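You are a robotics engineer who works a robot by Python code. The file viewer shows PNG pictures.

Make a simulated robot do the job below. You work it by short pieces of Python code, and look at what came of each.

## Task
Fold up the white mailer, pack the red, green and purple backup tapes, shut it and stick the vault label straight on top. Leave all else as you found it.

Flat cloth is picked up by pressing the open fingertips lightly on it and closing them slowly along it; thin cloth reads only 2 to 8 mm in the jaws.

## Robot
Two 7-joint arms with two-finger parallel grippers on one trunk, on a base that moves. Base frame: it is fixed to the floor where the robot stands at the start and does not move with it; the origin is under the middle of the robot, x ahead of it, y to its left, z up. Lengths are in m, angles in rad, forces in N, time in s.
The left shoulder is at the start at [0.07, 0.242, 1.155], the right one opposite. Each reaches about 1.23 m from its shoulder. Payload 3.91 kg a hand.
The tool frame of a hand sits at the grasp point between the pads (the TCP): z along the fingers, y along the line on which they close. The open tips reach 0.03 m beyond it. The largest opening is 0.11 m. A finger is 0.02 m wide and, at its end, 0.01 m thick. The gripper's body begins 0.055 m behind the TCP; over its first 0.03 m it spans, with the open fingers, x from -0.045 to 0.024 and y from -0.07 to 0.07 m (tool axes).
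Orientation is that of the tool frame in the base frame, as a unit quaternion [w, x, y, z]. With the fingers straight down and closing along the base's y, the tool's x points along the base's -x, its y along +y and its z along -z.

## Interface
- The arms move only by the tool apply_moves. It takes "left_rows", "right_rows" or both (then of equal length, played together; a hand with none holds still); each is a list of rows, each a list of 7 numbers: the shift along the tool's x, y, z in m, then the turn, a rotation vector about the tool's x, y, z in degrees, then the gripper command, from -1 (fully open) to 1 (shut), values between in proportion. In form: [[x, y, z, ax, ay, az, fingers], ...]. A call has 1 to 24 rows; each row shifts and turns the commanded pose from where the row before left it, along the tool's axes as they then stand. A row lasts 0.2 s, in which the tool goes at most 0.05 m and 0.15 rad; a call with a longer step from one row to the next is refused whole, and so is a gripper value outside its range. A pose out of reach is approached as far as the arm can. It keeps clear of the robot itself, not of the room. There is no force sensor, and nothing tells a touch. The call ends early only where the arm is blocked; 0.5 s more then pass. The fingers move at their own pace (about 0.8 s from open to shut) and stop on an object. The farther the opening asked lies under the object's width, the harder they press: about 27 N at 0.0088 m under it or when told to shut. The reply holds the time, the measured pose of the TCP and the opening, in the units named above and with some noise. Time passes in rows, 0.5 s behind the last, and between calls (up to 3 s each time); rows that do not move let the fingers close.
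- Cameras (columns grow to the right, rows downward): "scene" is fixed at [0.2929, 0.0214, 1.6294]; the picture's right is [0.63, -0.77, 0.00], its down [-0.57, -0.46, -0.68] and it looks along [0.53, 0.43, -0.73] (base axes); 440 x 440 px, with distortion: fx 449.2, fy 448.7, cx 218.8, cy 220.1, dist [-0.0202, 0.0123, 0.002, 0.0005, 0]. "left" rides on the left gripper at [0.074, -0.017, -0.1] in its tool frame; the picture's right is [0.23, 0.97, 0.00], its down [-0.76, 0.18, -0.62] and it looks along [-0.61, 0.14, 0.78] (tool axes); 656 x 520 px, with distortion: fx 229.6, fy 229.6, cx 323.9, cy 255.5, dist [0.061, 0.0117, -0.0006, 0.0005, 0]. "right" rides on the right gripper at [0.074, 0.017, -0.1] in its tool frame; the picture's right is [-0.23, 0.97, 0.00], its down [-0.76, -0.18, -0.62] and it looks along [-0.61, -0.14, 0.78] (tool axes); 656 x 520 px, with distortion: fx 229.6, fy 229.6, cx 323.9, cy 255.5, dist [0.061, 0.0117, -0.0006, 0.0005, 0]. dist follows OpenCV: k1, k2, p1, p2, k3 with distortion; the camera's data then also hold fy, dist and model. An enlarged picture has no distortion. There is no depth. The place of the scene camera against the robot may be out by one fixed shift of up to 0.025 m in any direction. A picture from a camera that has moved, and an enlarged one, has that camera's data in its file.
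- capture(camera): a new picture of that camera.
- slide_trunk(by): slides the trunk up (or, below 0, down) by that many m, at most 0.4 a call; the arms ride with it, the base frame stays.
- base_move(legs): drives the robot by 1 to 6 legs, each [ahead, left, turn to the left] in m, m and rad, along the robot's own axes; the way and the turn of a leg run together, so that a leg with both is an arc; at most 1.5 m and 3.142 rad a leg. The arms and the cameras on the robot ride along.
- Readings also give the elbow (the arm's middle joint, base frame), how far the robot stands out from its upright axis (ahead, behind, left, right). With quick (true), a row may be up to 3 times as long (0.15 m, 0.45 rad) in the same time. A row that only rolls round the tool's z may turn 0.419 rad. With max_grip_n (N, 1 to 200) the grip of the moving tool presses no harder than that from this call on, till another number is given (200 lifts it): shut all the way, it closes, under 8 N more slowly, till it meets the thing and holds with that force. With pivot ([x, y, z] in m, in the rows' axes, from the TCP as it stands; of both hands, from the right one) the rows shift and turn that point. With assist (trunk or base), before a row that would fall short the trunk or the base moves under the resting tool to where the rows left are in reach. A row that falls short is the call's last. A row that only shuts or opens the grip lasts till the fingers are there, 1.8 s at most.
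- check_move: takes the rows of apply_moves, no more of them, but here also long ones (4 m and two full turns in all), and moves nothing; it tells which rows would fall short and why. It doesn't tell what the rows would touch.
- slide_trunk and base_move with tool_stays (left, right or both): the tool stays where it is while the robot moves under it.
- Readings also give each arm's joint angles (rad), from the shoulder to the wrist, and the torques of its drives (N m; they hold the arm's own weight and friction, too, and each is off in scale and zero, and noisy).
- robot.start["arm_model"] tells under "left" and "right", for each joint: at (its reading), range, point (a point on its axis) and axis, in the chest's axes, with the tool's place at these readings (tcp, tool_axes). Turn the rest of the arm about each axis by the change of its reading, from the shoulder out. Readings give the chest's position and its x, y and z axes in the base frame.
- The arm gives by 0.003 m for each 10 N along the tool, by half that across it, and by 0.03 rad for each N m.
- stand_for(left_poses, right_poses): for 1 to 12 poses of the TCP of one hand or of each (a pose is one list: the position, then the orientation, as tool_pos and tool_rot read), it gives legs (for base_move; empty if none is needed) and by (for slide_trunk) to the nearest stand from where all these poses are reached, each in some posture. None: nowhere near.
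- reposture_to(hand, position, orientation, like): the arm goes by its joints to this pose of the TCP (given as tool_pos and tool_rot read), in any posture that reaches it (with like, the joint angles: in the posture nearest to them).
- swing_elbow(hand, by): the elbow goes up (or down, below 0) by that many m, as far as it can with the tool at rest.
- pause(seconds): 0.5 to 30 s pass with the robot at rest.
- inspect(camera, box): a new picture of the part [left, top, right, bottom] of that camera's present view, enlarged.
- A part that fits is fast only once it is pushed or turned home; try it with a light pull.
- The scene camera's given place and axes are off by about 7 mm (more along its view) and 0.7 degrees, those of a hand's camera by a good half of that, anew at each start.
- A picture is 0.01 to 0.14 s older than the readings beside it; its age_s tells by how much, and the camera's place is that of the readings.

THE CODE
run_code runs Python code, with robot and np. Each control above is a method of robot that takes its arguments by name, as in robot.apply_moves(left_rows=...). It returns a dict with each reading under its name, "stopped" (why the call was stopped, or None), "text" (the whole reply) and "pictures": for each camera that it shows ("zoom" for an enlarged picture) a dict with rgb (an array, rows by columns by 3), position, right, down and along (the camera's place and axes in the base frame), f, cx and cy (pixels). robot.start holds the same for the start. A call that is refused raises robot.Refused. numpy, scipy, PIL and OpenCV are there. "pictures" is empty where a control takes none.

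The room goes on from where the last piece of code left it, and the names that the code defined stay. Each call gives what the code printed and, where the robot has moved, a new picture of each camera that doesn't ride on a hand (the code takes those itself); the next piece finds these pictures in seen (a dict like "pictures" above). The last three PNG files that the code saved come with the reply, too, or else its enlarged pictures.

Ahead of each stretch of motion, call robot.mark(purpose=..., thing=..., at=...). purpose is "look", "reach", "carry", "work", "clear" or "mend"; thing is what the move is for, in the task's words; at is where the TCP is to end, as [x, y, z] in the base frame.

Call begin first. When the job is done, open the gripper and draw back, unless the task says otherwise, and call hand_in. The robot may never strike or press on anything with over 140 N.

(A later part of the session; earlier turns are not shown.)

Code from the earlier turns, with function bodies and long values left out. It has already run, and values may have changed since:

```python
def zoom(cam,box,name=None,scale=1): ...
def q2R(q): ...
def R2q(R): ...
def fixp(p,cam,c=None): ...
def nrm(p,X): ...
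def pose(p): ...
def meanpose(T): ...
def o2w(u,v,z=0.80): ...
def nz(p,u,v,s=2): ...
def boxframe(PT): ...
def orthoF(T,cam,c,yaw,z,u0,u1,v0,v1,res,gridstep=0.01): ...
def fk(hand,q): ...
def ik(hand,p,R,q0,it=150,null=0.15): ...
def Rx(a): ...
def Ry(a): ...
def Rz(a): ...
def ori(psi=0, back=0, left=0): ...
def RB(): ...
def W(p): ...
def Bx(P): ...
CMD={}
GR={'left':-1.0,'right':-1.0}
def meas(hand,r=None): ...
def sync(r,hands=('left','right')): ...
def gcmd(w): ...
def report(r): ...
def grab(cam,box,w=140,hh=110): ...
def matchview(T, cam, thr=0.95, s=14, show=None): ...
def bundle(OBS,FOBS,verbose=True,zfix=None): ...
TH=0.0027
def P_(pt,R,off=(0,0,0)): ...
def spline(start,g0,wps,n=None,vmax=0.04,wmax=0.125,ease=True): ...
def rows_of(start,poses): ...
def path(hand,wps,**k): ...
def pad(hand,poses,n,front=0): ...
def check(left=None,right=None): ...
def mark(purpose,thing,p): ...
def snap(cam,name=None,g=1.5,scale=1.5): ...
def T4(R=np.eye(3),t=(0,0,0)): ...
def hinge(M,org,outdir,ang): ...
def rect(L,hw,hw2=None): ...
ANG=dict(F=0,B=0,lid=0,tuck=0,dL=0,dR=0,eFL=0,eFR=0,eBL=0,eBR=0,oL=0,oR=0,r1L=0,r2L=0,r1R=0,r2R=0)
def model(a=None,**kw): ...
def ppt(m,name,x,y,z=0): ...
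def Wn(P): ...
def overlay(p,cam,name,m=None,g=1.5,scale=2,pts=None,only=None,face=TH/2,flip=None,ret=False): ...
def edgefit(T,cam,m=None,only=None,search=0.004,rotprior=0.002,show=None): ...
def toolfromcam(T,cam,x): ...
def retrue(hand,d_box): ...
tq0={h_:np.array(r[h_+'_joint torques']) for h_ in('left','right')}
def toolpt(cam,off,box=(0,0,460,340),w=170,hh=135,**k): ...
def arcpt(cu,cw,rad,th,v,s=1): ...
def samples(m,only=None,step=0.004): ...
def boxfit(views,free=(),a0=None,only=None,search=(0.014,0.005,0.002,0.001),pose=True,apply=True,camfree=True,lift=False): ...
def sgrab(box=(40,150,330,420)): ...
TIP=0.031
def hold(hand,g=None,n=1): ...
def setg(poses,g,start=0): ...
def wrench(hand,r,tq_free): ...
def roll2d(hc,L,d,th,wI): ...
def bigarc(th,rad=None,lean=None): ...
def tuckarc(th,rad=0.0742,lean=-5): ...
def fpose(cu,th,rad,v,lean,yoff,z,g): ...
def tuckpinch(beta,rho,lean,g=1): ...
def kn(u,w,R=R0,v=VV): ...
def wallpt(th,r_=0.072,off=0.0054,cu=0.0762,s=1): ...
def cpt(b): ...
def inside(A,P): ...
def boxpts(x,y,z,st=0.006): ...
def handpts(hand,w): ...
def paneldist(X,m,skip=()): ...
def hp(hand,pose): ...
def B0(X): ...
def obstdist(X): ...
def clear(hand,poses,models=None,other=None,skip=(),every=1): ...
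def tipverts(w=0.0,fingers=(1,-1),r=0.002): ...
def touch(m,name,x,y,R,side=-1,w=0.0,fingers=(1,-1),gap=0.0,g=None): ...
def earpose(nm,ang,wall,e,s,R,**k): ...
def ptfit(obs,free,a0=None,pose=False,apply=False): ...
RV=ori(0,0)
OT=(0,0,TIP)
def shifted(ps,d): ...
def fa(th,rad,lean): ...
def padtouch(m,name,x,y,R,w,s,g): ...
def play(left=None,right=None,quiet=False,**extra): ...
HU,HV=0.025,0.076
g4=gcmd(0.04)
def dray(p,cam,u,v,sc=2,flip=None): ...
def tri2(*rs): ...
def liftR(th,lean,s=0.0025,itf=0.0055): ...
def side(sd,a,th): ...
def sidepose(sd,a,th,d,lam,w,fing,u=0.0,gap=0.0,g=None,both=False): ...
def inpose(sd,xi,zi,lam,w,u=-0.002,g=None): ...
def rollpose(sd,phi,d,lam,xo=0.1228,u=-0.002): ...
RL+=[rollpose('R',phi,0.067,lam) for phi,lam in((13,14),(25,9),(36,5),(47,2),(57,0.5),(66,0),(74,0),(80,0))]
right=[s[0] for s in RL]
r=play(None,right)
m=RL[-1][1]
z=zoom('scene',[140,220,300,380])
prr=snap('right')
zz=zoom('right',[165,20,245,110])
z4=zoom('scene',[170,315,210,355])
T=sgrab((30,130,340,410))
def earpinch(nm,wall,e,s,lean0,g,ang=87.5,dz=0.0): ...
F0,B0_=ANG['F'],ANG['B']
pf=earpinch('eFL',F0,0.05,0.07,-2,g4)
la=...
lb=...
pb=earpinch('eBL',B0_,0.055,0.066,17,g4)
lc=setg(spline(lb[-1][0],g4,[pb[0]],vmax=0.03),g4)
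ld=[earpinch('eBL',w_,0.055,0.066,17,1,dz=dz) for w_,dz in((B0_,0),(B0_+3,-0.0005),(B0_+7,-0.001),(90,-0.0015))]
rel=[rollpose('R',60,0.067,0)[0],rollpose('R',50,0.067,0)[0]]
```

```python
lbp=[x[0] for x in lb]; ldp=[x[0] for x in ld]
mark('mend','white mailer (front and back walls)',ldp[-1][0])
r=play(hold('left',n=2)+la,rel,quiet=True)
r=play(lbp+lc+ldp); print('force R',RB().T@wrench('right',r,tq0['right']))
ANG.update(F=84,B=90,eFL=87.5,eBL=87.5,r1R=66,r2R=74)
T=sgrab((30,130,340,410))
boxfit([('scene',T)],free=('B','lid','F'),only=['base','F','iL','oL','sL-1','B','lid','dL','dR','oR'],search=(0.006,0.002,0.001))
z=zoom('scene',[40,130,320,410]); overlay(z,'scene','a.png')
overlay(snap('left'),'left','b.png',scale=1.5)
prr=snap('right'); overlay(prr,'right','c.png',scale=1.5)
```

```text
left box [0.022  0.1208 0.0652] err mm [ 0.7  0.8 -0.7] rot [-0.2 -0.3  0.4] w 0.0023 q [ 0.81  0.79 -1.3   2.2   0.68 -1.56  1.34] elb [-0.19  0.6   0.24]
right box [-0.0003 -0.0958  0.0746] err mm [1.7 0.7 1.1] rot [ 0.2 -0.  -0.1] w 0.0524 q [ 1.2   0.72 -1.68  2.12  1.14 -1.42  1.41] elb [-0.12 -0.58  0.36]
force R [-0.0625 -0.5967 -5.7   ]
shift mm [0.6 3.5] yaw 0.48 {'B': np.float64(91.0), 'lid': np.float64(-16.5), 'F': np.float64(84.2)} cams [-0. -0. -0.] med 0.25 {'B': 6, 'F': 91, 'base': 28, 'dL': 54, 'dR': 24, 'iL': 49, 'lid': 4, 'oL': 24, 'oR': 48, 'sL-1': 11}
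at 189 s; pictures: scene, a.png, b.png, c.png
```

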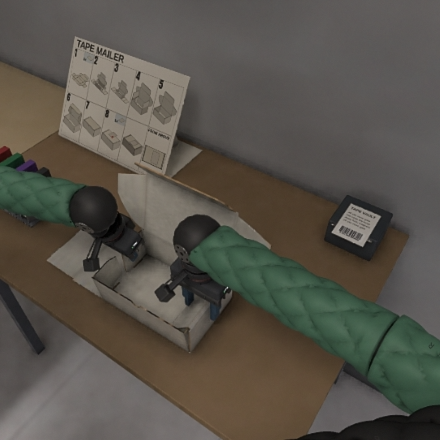

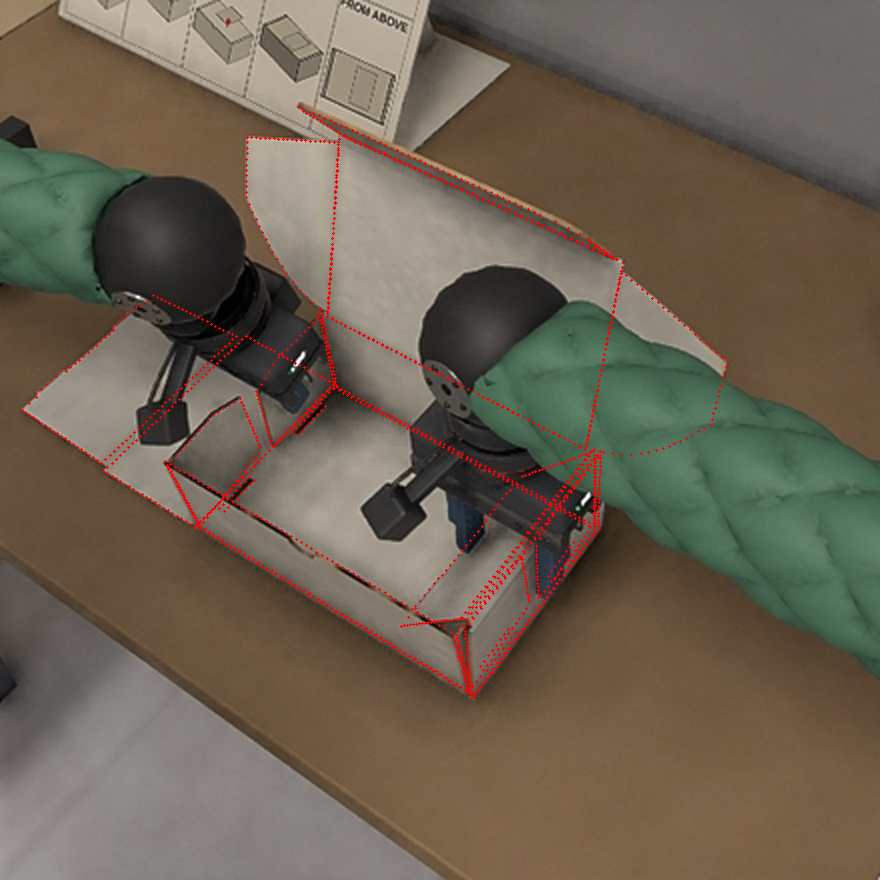

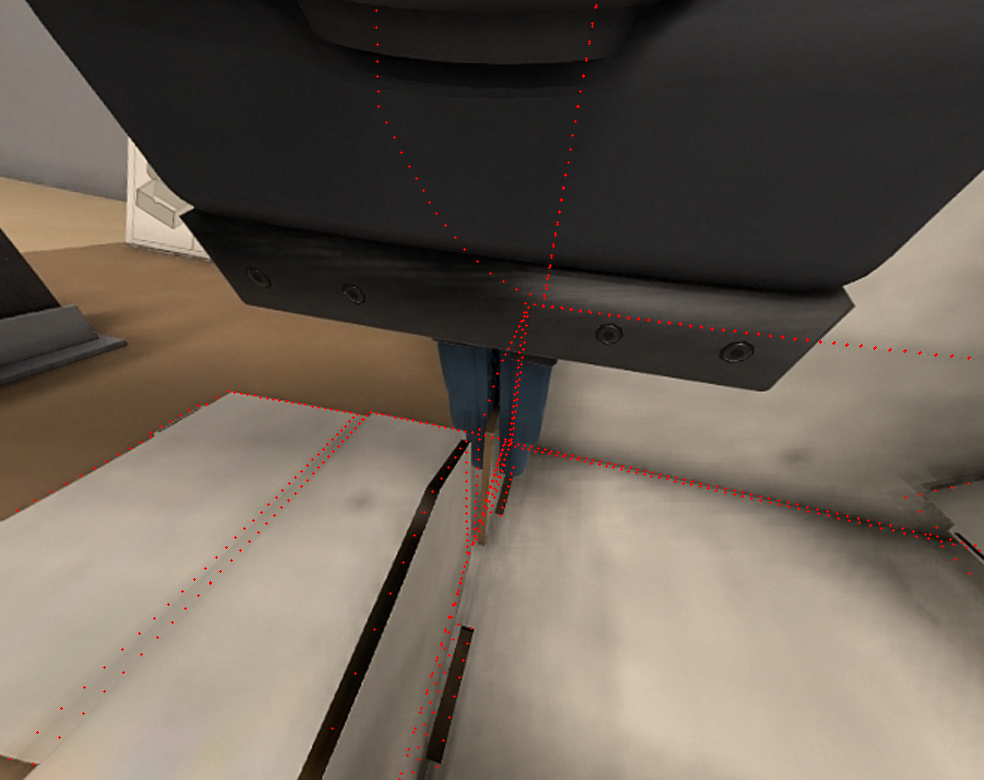

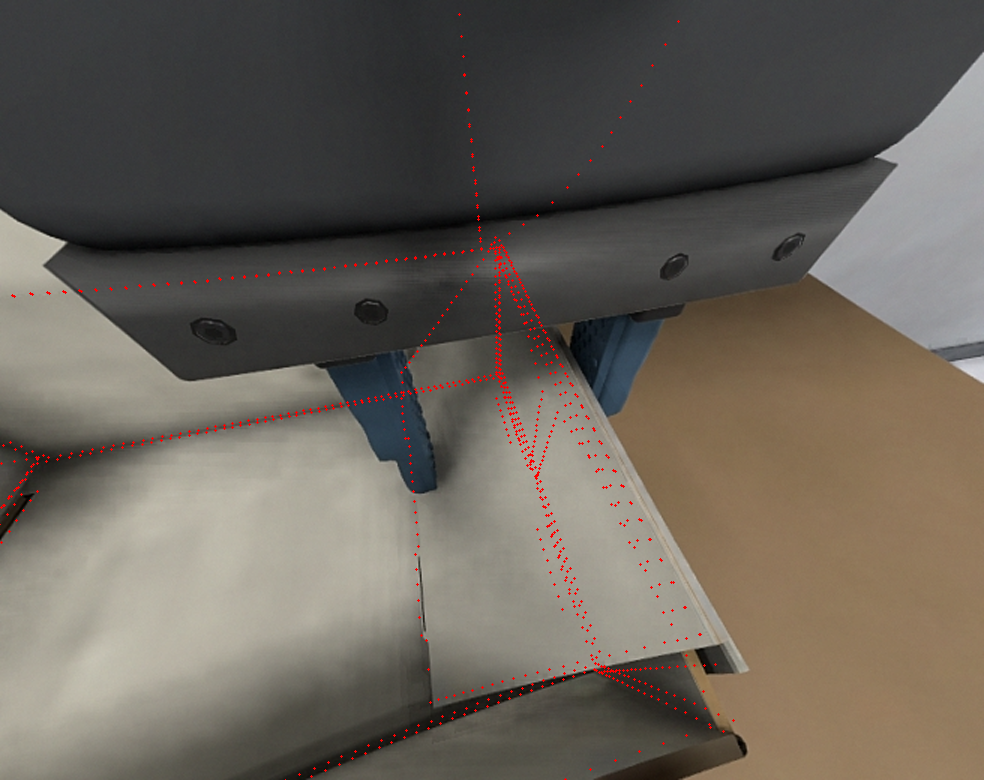

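```python
RL=[rollpose('R',phi,0.067,0,xo=0.1224) for phi in(55,63,70,76,81)]
right=[s[0] for s in RL]
mark('work','white mailer (right inner wall)',right[-1][0])
r=play(None,right); print('force',RB().T@wrench('right',r,tq0['right']),'w cmd',(1-GR['right'])*.055)
m=RL[-1][1]
prr=snap('right'); overlay(prr,'right','c.png',m=m,scale=1.5)
zz=zoom('right',[200,60,340,171]); overlay(zz,'right','a.png',scale=1.5,only=[])
z4=zoom('scene',[160,290,230,360]); overlay(z4,'scene','b.png',scale=2,only=[])
```

```text
left box [0.0209 0.1177 0.0662] err mm [-0.7  1.4  0.3] rot [ 0.  -0.2  0.6] w 0.0023 q [ 0.8   0.79 -1.3   2.2   0.68 -1.56  1.34] elb [-0.18  0.6   0.24]
right box [-0.0022 -0.1115  0.0567] err mm [-0.2  0.8  0.3] rot [ 0.2 -0.4 -0.2] w 0.0209 q [ 1.18  0.74 -1.69  2.1   1.11 -1.4   1.39] elb [-0.14 -0.58  0.35]
force [-1.3837 -1.5542 -4.5   ] w cmd 0.020195067620017618
at 191 s; pictures: scene, c.png, a.png, b.png
```

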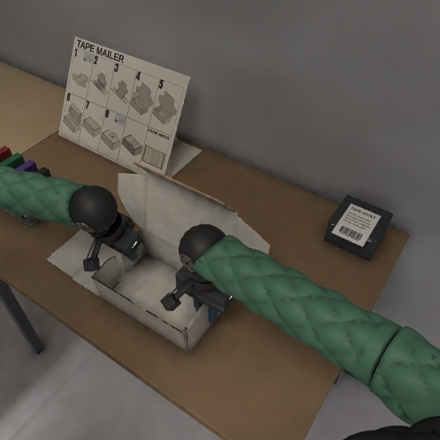

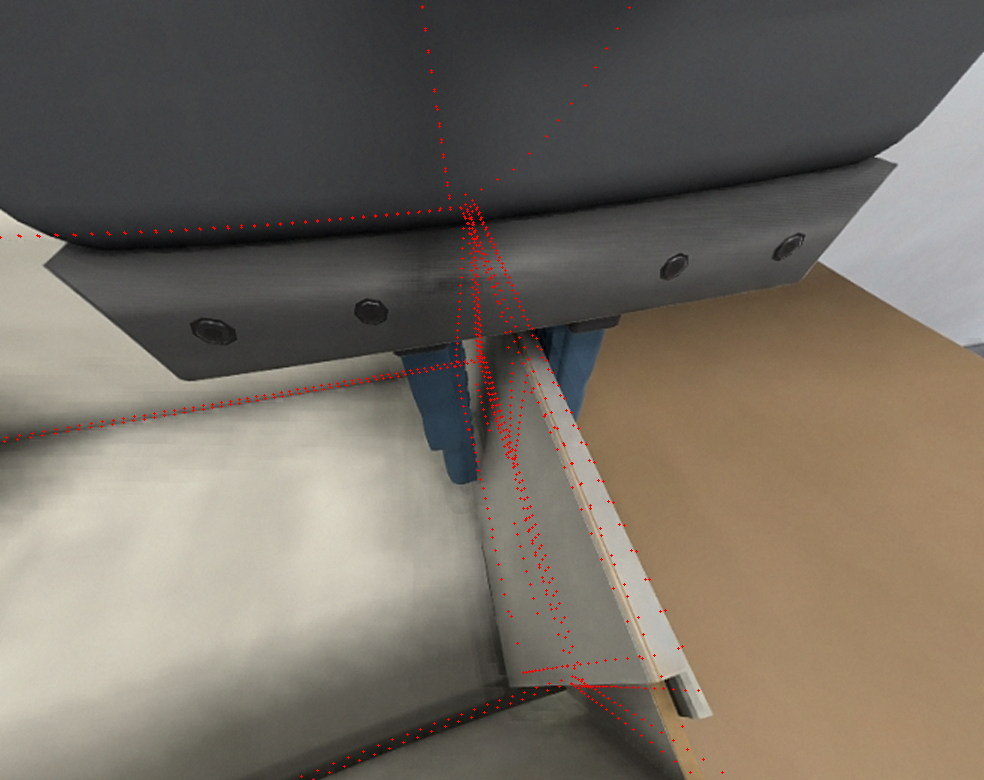

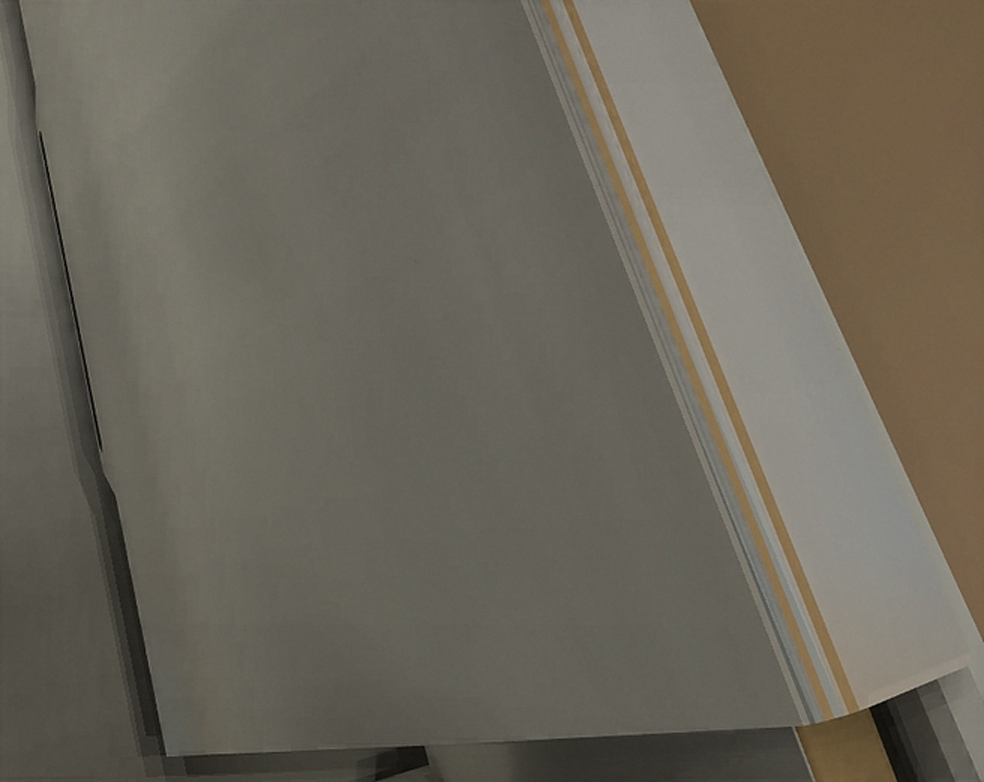

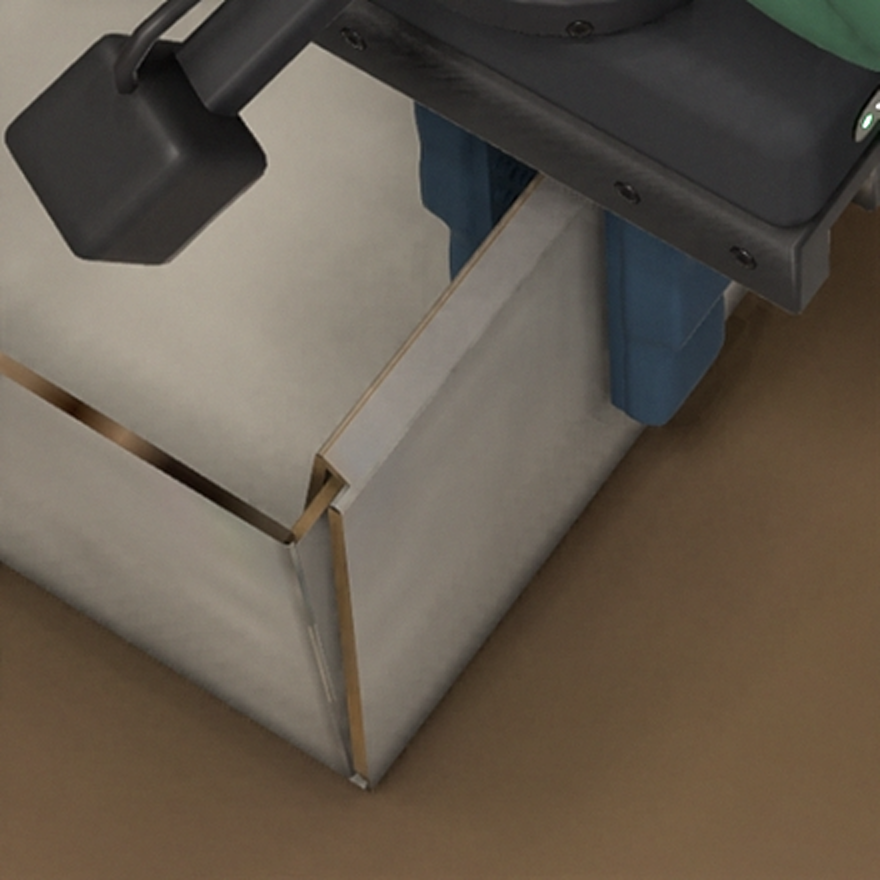

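```python
def clamp(sd,x,z,g,u=-0.002): return (*P_((u,(1 if sd=='L' else -1)*x,z),RV,OT),g)
right=[clamp('R',x,z_,g) for x,z_,g in((0.1143,0.019,gcmd(.016)),(0.1163,0.012,gcmd(.012)),(0.1174,0.007,gcmd(.008)),(0.1174,0.002,gcmd(.008)),(0.1174,-0.002,gcmd(.008)),(0.1174,-0.002,1))]
mark('work','white mailer (right inner wall, tabs into slots)',right[-1][0])
r=play(None,right); print('force',RB().T@wrench('right',r,tq0['right'])); print(r['text'])
m=side('R',90,180)
prr=snap('right'); overlay(prr,'right','c.png',m=m,scale=1.5)
zz=zoom('right',[220,50,380,177]); overlay(zz,'right','a.png',scale=1.5,only=[])
z4=zoom('scene',[160,290,230,360]); overlay(z4,'scene','b.png',scale=2,only=[])
```

```text
left box [0.0207 0.1175 0.0662] err mm [-0.9  1.1  0.3] rot [-0.1  0.1  0.6] w 0.0024 q [ 0.81  0.79 -1.29  2.19  0.68 -1.56  1.34] elb [-0.18  0.59  0.24]
right box [-0.0013 -0.1161  0.0388] err mm [0.7 1.3 9.8] rot [-0.1 -0.1 -0. ] w 0.0087 q [ 1.18  0.74 -1.71  2.08  1.1  -1.37  1.37] elb [-0.14 -0.59  0.35]
force [-3.4011 -5.15   21.    ]
clock: 192.0
left_tool_pos: [0.6488, 0.5877, 0.8654]
left_tool_rot: [0.147, -0.057, 0.987, 0.008]
left_width: 0.0024
left_joint angles: [0.806, 0.789, -1.293, 2.192, 0.684, -1.562, 1.339]
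left_joint torques: [31.59, 11.67, 7.84, 10.7, 0.84, -0.16, -0.31]
left_elbow: [0.3938, 1.0385, 1.0412]
right_tool_pos: [0.6532, 0.3531, 0.838]
right_tool_rot: [0.001, -0.056, 0.998, -0.001]
right_width: 0.0087
right_joint angles: [1.175, 0.738, -1.709, 2.077, 1.103, -1.372, 1.37]
right_joint torques: [28.35, 2.21, 5.39, -3.66, 0.06, 1.04, 0.32]
right_elbow: [0.5713, -0.129, 1.1458]
right joints allow a turn about the tool's z of: [1.745, -4.538]
trunk travel left (down, up): [-0.76, 0.18]
robot x, y, heading: [0.0692, 0.4102, 0.074]
stands out: [0.63, 0.27, 0.689, 0.663]
chest position: [0.076, 0.4147, 1.3152]
chest axes: [[0.9971, 0.0755, -0.0062], [-0.0755, 0.9971, -0.0002], [0.0061, 0.0007, 1.0]]
at 192 s; pictures: scene, c.png, a.png, b.png
```

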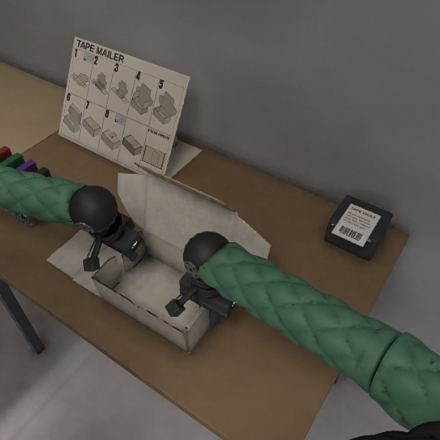

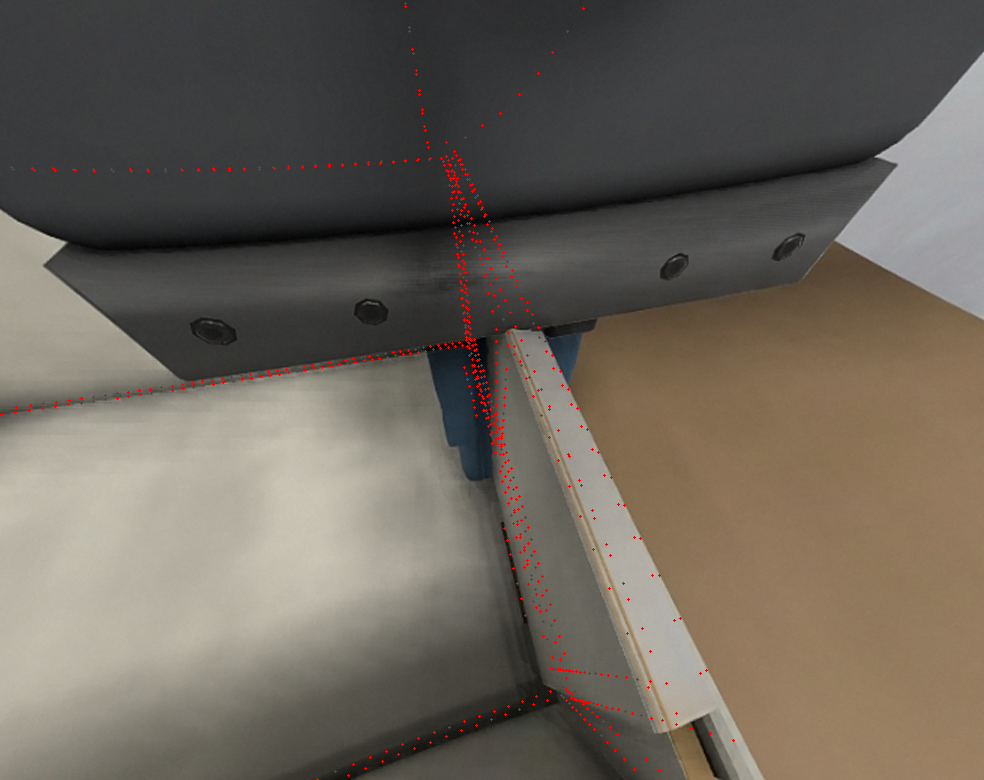

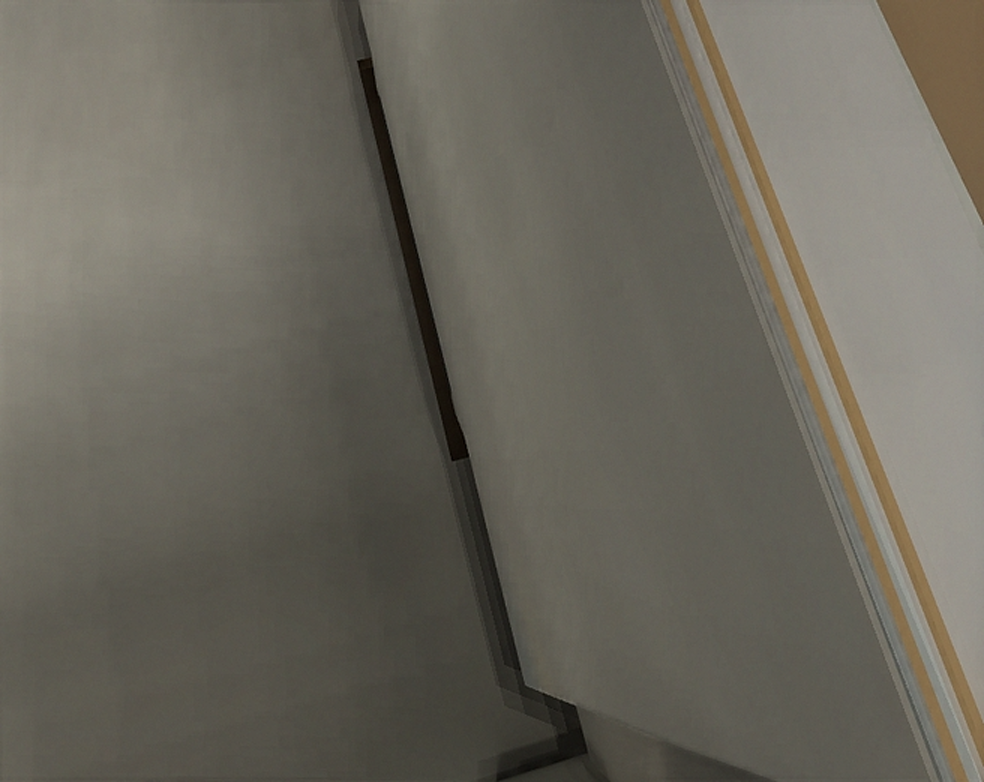

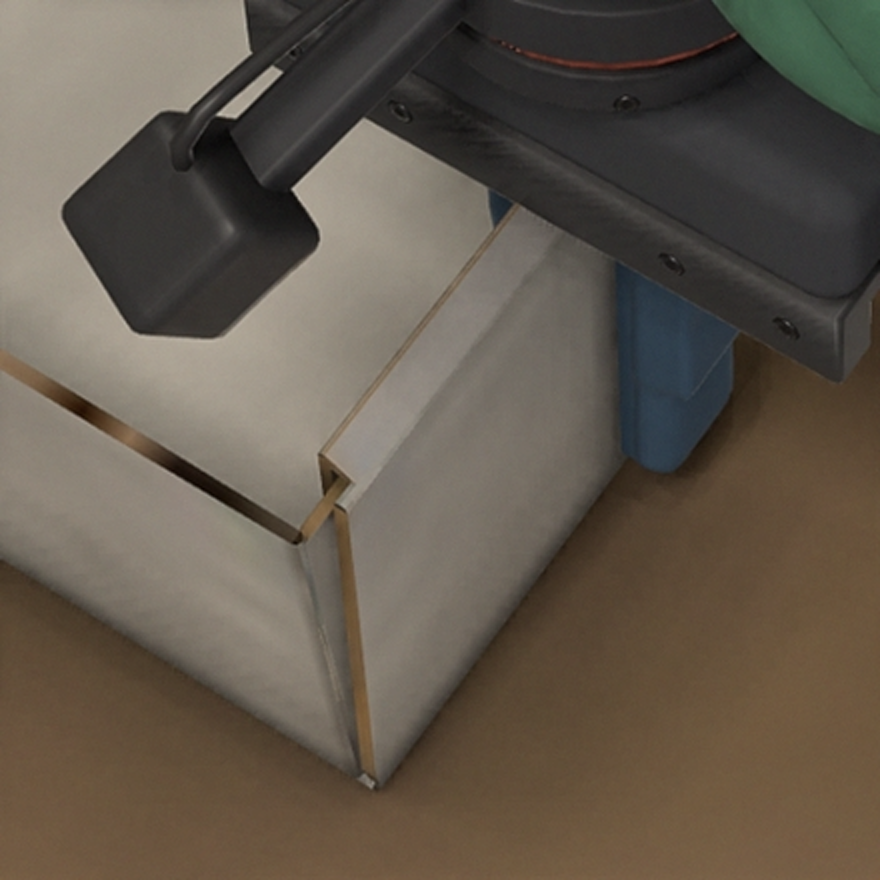

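```python
zz=zoom('right',[280,95,370,180]); overlay(zz,'right','a.png',scale=2,only=[],g=2.2)
z4=zoom('scene',[175,318,205,348]); overlay(z4,'scene','b.png',scale=2,only=[])
z5=zoom('right',[160,0,250,71]); overlay(z5,'right','c.png',scale=1.5,only=[])
```

```text
at 192 s; pictures: a.png, b.png, c.png
```

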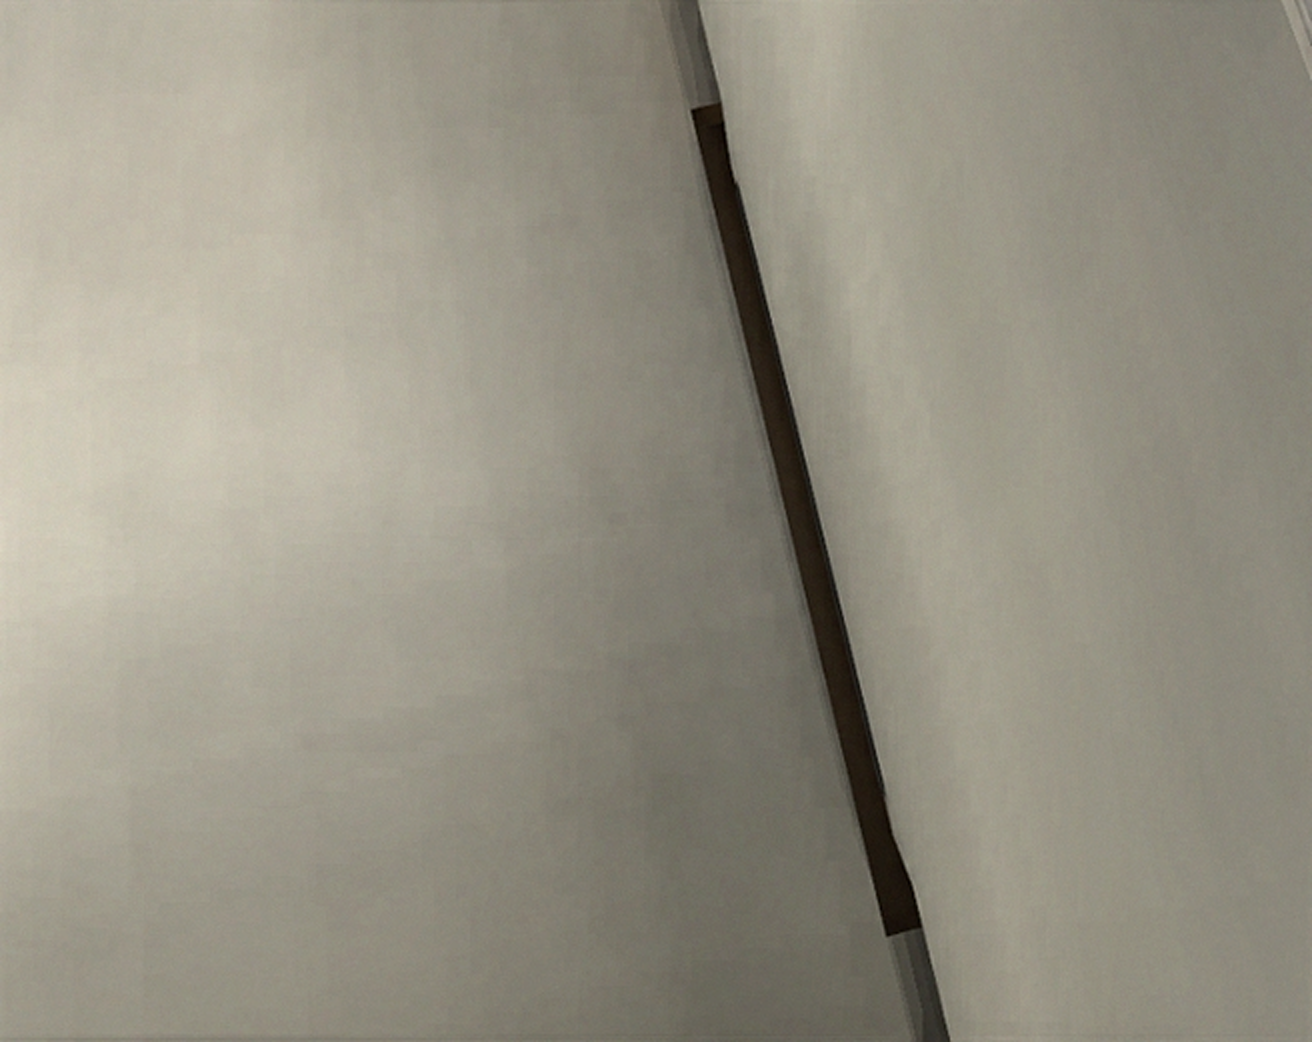

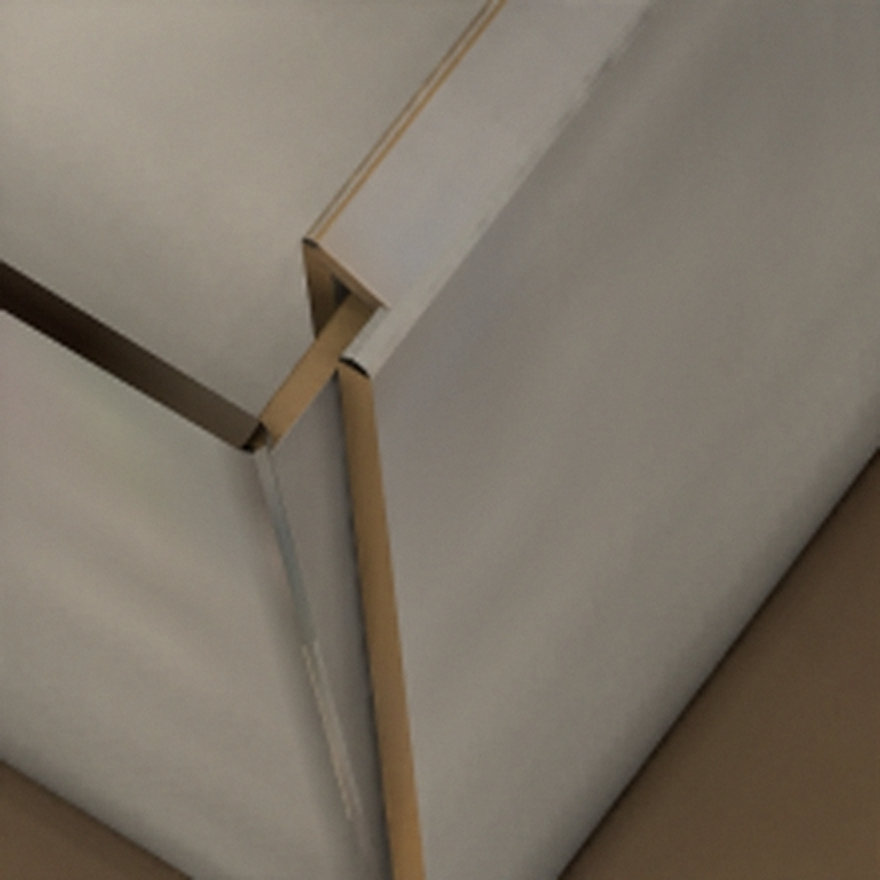

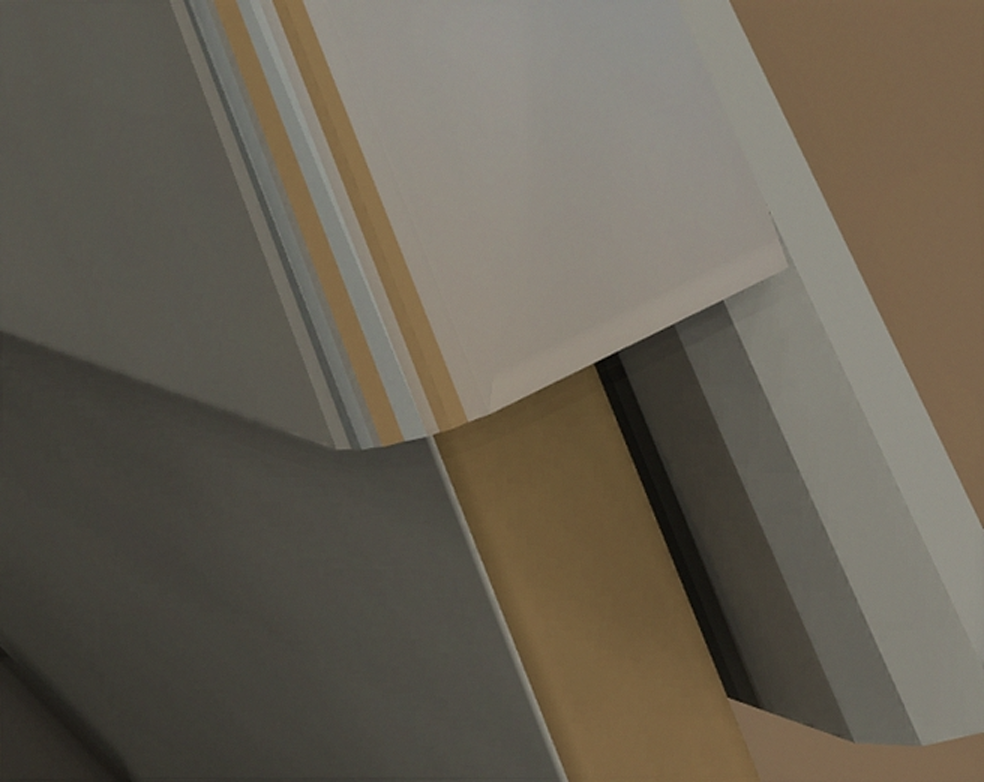

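```python
def onu(rr_,u):
    o,d=rr_; ob=Bx(o); db=RB().T@d; return ob+db*(u-ob[0])/db[0]
A_,B_=onu(dray(z4,'scene',386,305),-0.0733),onu(dray(z4,'scene',318,240),-0.0733); print(A_,B_,np.degrees(np.arctan2(B_[2]-A_[2],B_[1]-A_[1])),np.linalg.norm(A_-B_))
print(tri2(dray(z4,'scene',386,305),dray(z5,'right',787,267,1.5)),tri2(dray(z4,'scene',318,240),dray(z5,'right',470,422,1.5)))
print(tri2(dray(z4,'scene',372,377),dray(z5,'right',984,733,1.5)))
pl=snap('left'); z6=zoom('left',[0,100,100,190]); overlay(z6,'left','a.png',m=side('R',90,180),scale=1.5,g=2)
overlay(z4,'scene','b.png',m=side('R',90,180),scale=2,only=['rR','oR','eFR','F'],face=-TH/2)
```

```text
[-0.0733 -0.1177  0.0882] [-0.0733 -0.1126  0.0915] 32.73424055842188 0.0061177170465994985
(array([-0.0752, -0.1188,  0.0917]), np.float64(0.4)) (array([-0.0751, -0.1134,  0.0945]), np.float64(0.55))
(array([-0.0794, -0.1199,  0.0896]), np.float64(0.99))
at 192 s; pictures: a.png, b.png
```

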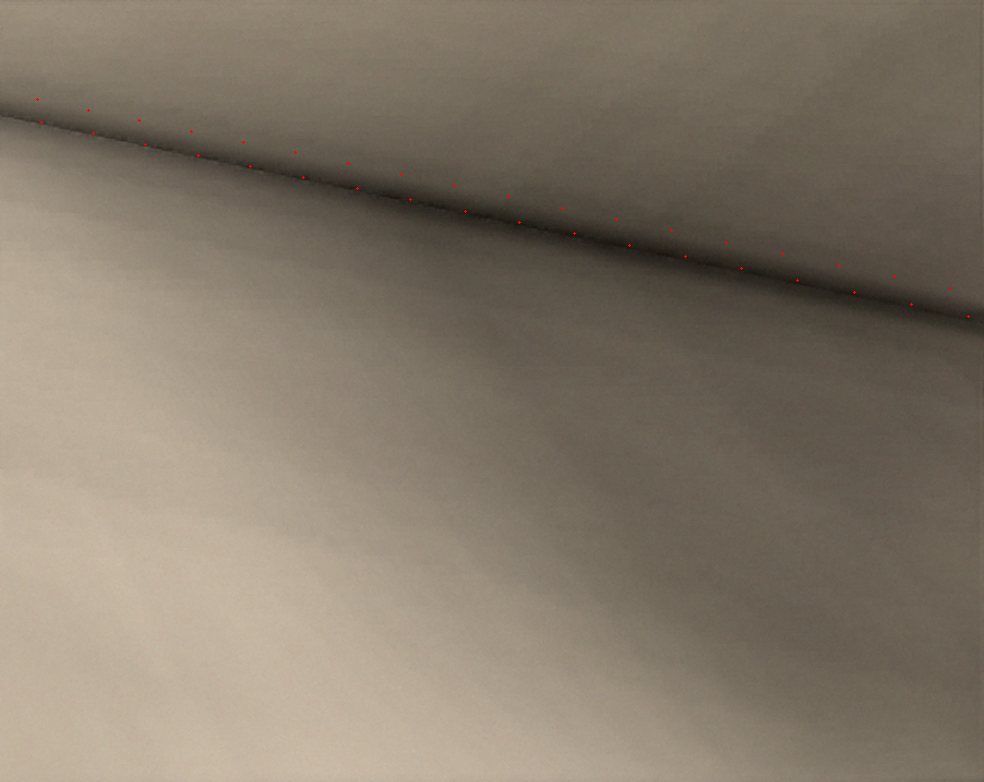

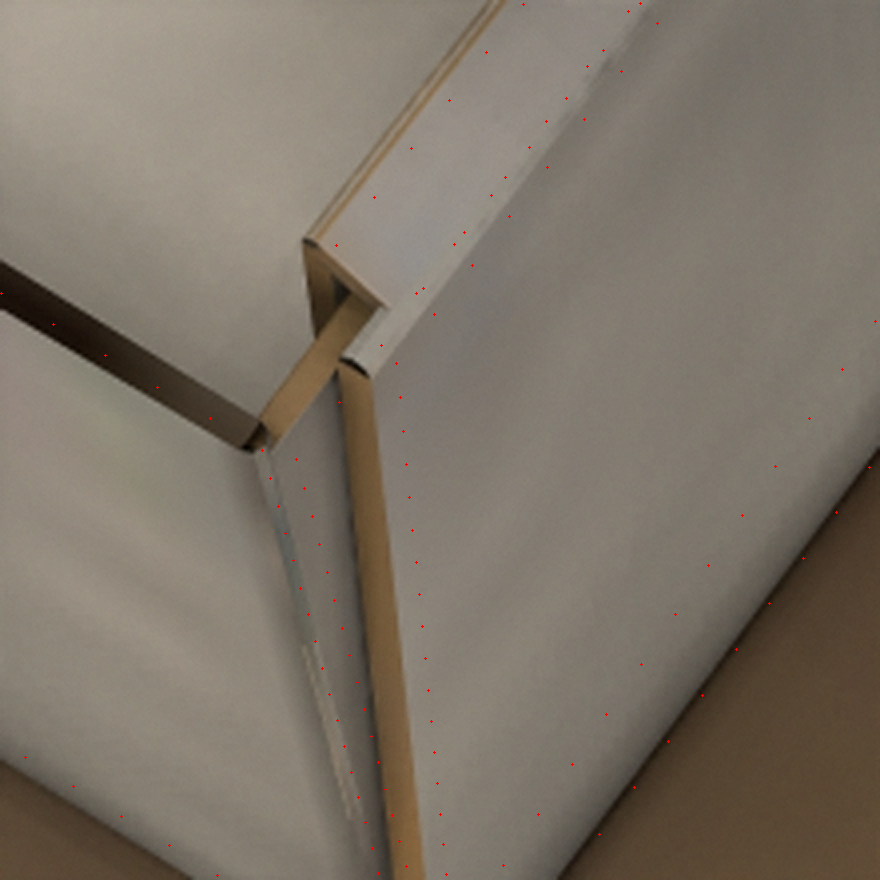

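```python
g74=gcmd(0.074); RE=ori(-90,0,5)
hov=(*P_((0,0.1195,0.099),RE,OT),g74)
left=[(CMD['left'][0],CMD['left'][1],g74)]+setg(path('left',[(*P_((0.008,0.119,0.06),ori(-25,9,0),OT),g74),(*P_((0.0,0.119,0.097),ori(-58,3,3),OT),g74),hov],wmax=0.14,ease=False),g74)
right=[clamp('R',0.115,0.008,gcmd(0.014)),clamp('R',0.1105,0.018,gcmd(0.0235))]
m=model(B=84,F=84,r1R=60,r2R=110); ANG.update(r1R=60,r2R=110)
clear('left',left,m,other=right[-1:]); clear('left',left[-3:],model(B=93,F=93),other=right[-1:]); check(left,right)
```

```text
0 [0.022 0.116 0.066] low 33 other 92 rack 229 | 
1 [0.015 0.117 0.073] low 39 other 91 rack 226 | 
2 [0.008 0.118 0.08 ] low 45 other 91 rack 224 | 
3 [0.004 0.119 0.088] low 52 other 91 rack 225 | 
4 [0.002 0.119 0.096] low 61 other 93 rack 226 | 
5 [0.    0.12  0.107] low 72 other 96 rack 229 | 
6 [-0.001  0.12   0.117] low 83 other 103 rack 233 |  f+:eBL17 f-:eFL19
7 [-0.001  0.12   0.125] low 92 other 110 rack 236 |  f+:eBL15 f-:eFL15
8 [-0.002  0.121  0.128] low 95 other 118 rack 228 |  f+:eBL12 f-:eFL12
9 [-0.002  0.121  0.129] low 96 other 123 rack 219 |  f+:eBL10 f-:eFL9
10 [-0.001  0.121  0.129] low 97 other 125 rack 212 |  f+:eBL10 f-:eFL8
11 [-0.001  0.122  0.13 ] low 97 other 127 rack 208 |  f+:eBL10 f-:eFL9
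12 [0.    0.122 0.13 ] low 98 other 130 rack 205 |  f+:eBL10 f-:eFL10
0 [-0.001  0.121  0.129] low 97 other 125 rack 212 |  f+:eBL15 f-:eFL12
1 [-0.001  0.122  0.13 ] low 97 other 127 rack 208 |  f+:eBL15 f-:eFL13
2 [0.    0.122 0.13 ] low 98 other 130 rack 205 |  f+:eBL14 f-:eFL14
every row is in reach
at 192 s; pictures: scene
```

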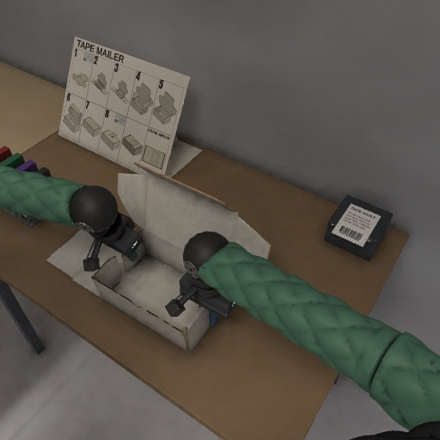

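```python
RE=ori(-90,0,2); hov=(*P_((0,0.1195,0.098),RE,OT),g74)
left=[(CMD['left'][0],CMD['left'][1],g74)]+setg(path('left',[(*P_((0.008,0.119,0.06),ori(-25,9,0),OT),g74),(*P_((0.0,0.119,0.097),ori(-58,3,1),OT),g74),hov],wmax=0.145,ease=False),g74)
clear('left',[(*P_((0,0.1195,0.083),RE,OT),g4)],model(B=93,F=93),other=right[-1:])
mark('mend','white mailer (front and back walls)',left[-1][0])
r=play(hold('left',n=1)+left,right); tq0['left']=np.array(r['left_joint torques'])
ANG.update(B=84,F=84)
T=sgrab((30,130,340,410))
boxfit([('scene',T)],free=('B','lid','F'),only=['base','F','iL','oL','sL-1','B','lid','dL','dR','oR'],search=(0.006,0.002,0.001))
z=zoom('scene',[60,170,260,370]); overlay(z,'scene','a.png')
pl=snap('left'); overlay(pl,'left','b.png',scale=1.5)
```

```text
0 [-0.     0.121  0.114] low 82 other 122 rack 206 |  f+:eBL1 f-:eFL1
left box [-0.0006  0.1219  0.1275] err mm [-0.6  1.3 -1.5] rot [-0.1  0.3  0.3] w 0.0744 q [ 1.09  0.84 -1.44  2.2   1.18 -1.54 -0.18] elb [-0.14  0.61  0.34]
right box [-0.0021 -0.1103  0.0499] err mm [-0.1  0.2  0.9] rot [-0.2  0.  -0. ] w 0.0241 q [ 1.18  0.73 -1.7   2.1   1.11 -1.39  1.39] elb [-0.13 -0.58  0.35]
shift mm [-1.7  0.8] yaw -0.24 {'B': np.float64(82.7), 'lid': np.float64(-14.5), 'F': np.float64(85.1)} cams [ 0. -0.  0.] med 0.34 {'B': 1, 'F': 69, 'base': 75, 'dL': 2, 'iL': 56, 'lid': 3, 'oL': 30, 'oR': 18, 'sL-1': 11}
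at 195 s; pictures: scene, a.png, b.png
```

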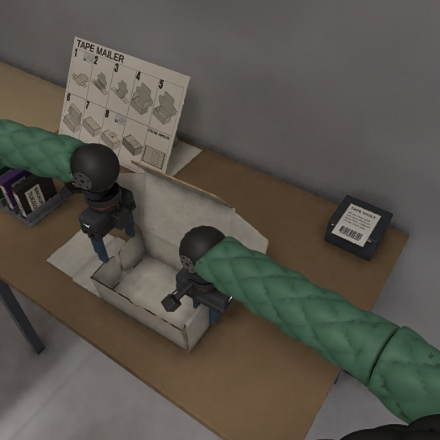

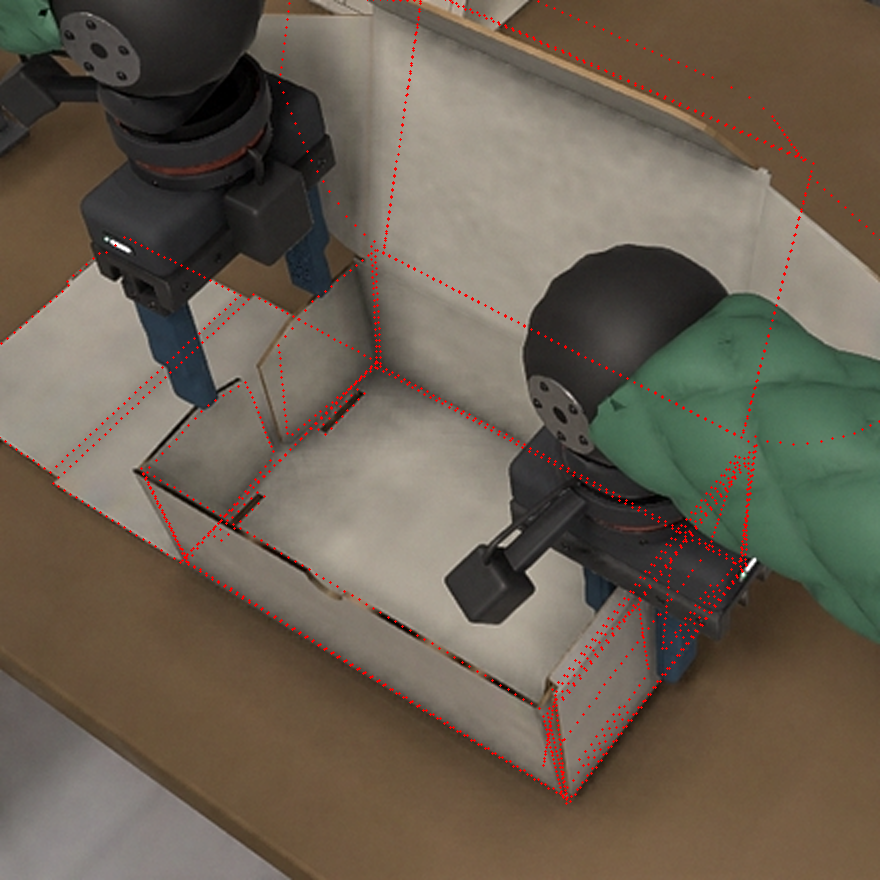

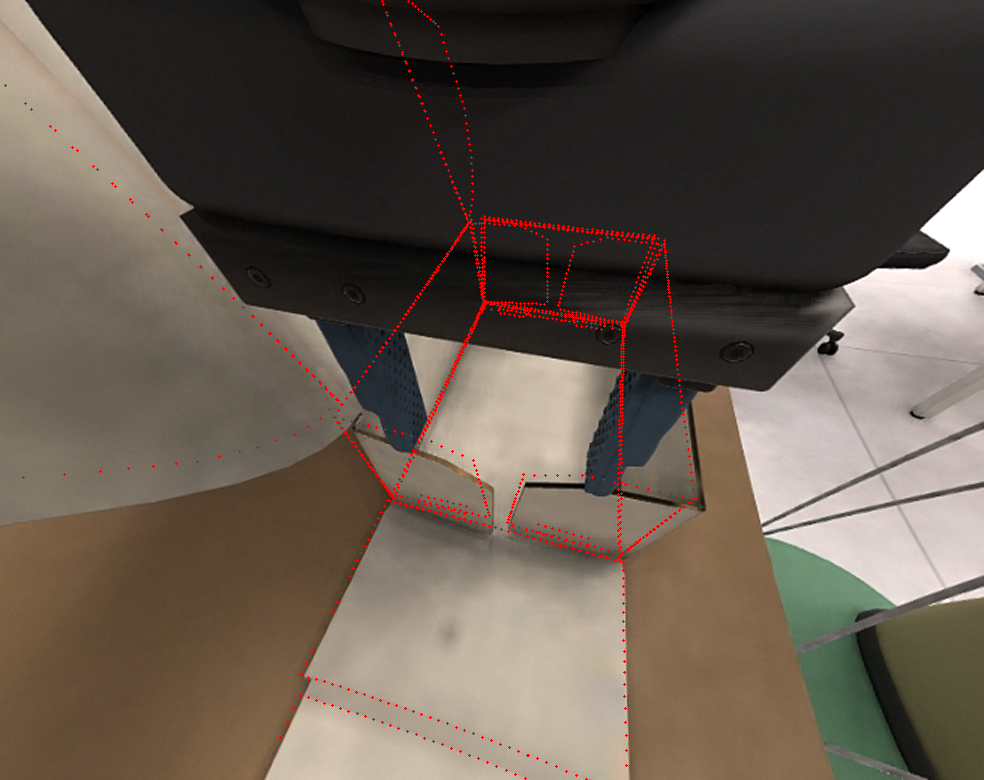

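```python
boxfit([('scene',T)],free=('B','lid','F'),a0=dict(ANG,B=90,lid=-16),only=['base','F','iL','oL','sL-1','sL1','B','lid','dL','dR','oR'],search=(0.006,0.002,0.001))
ptfit([('scene',z,'eBL',.0717,-.0712,260,365),('scene',z,'eBL',.0717,-.0074,281,444),('scene',z,'eFL',.0717,.0712,240,379),('left',pl,'eBL',.0717,-.0712,493,487,1.5),('left',pl,'eFL',.0717,.0712,526,485,1.5),('left',pl,'eFL',0,.0865,699,507,1.5),('left',pl,'eBL',0,-.0865,352,428,1.5)],('eBL','eFL','B','F'),apply=False)
overlay(z,'scene','a.png'); overlay(pl,'left','b.png',scale=1.5)
```

```text
shift mm [-0.  -0.1] yaw -0.0 {'B': np.float64(91.1), 'lid': np.float64(-19.9), 'F': np.float64(85.1)} cams [-0.  0.  0.] med 0.31 {'F': 68, 'base': 75, 'dL': 22, 'dR': 19, 'iL': 56, 'lid': 4, 'oL': 30, 'oR': 16, 'sL-1': 11, 'sL1': 15}
{'eBL': 84.2, 'eFL': 85.3, 'B': 91.0, 'F': 84.2} shift [-0.  0.] 0.0 res mm [1.  1.2 1.4 1.6 1.6 1.9 2.8]
at 195 s; pictures: a.png, b.png
```

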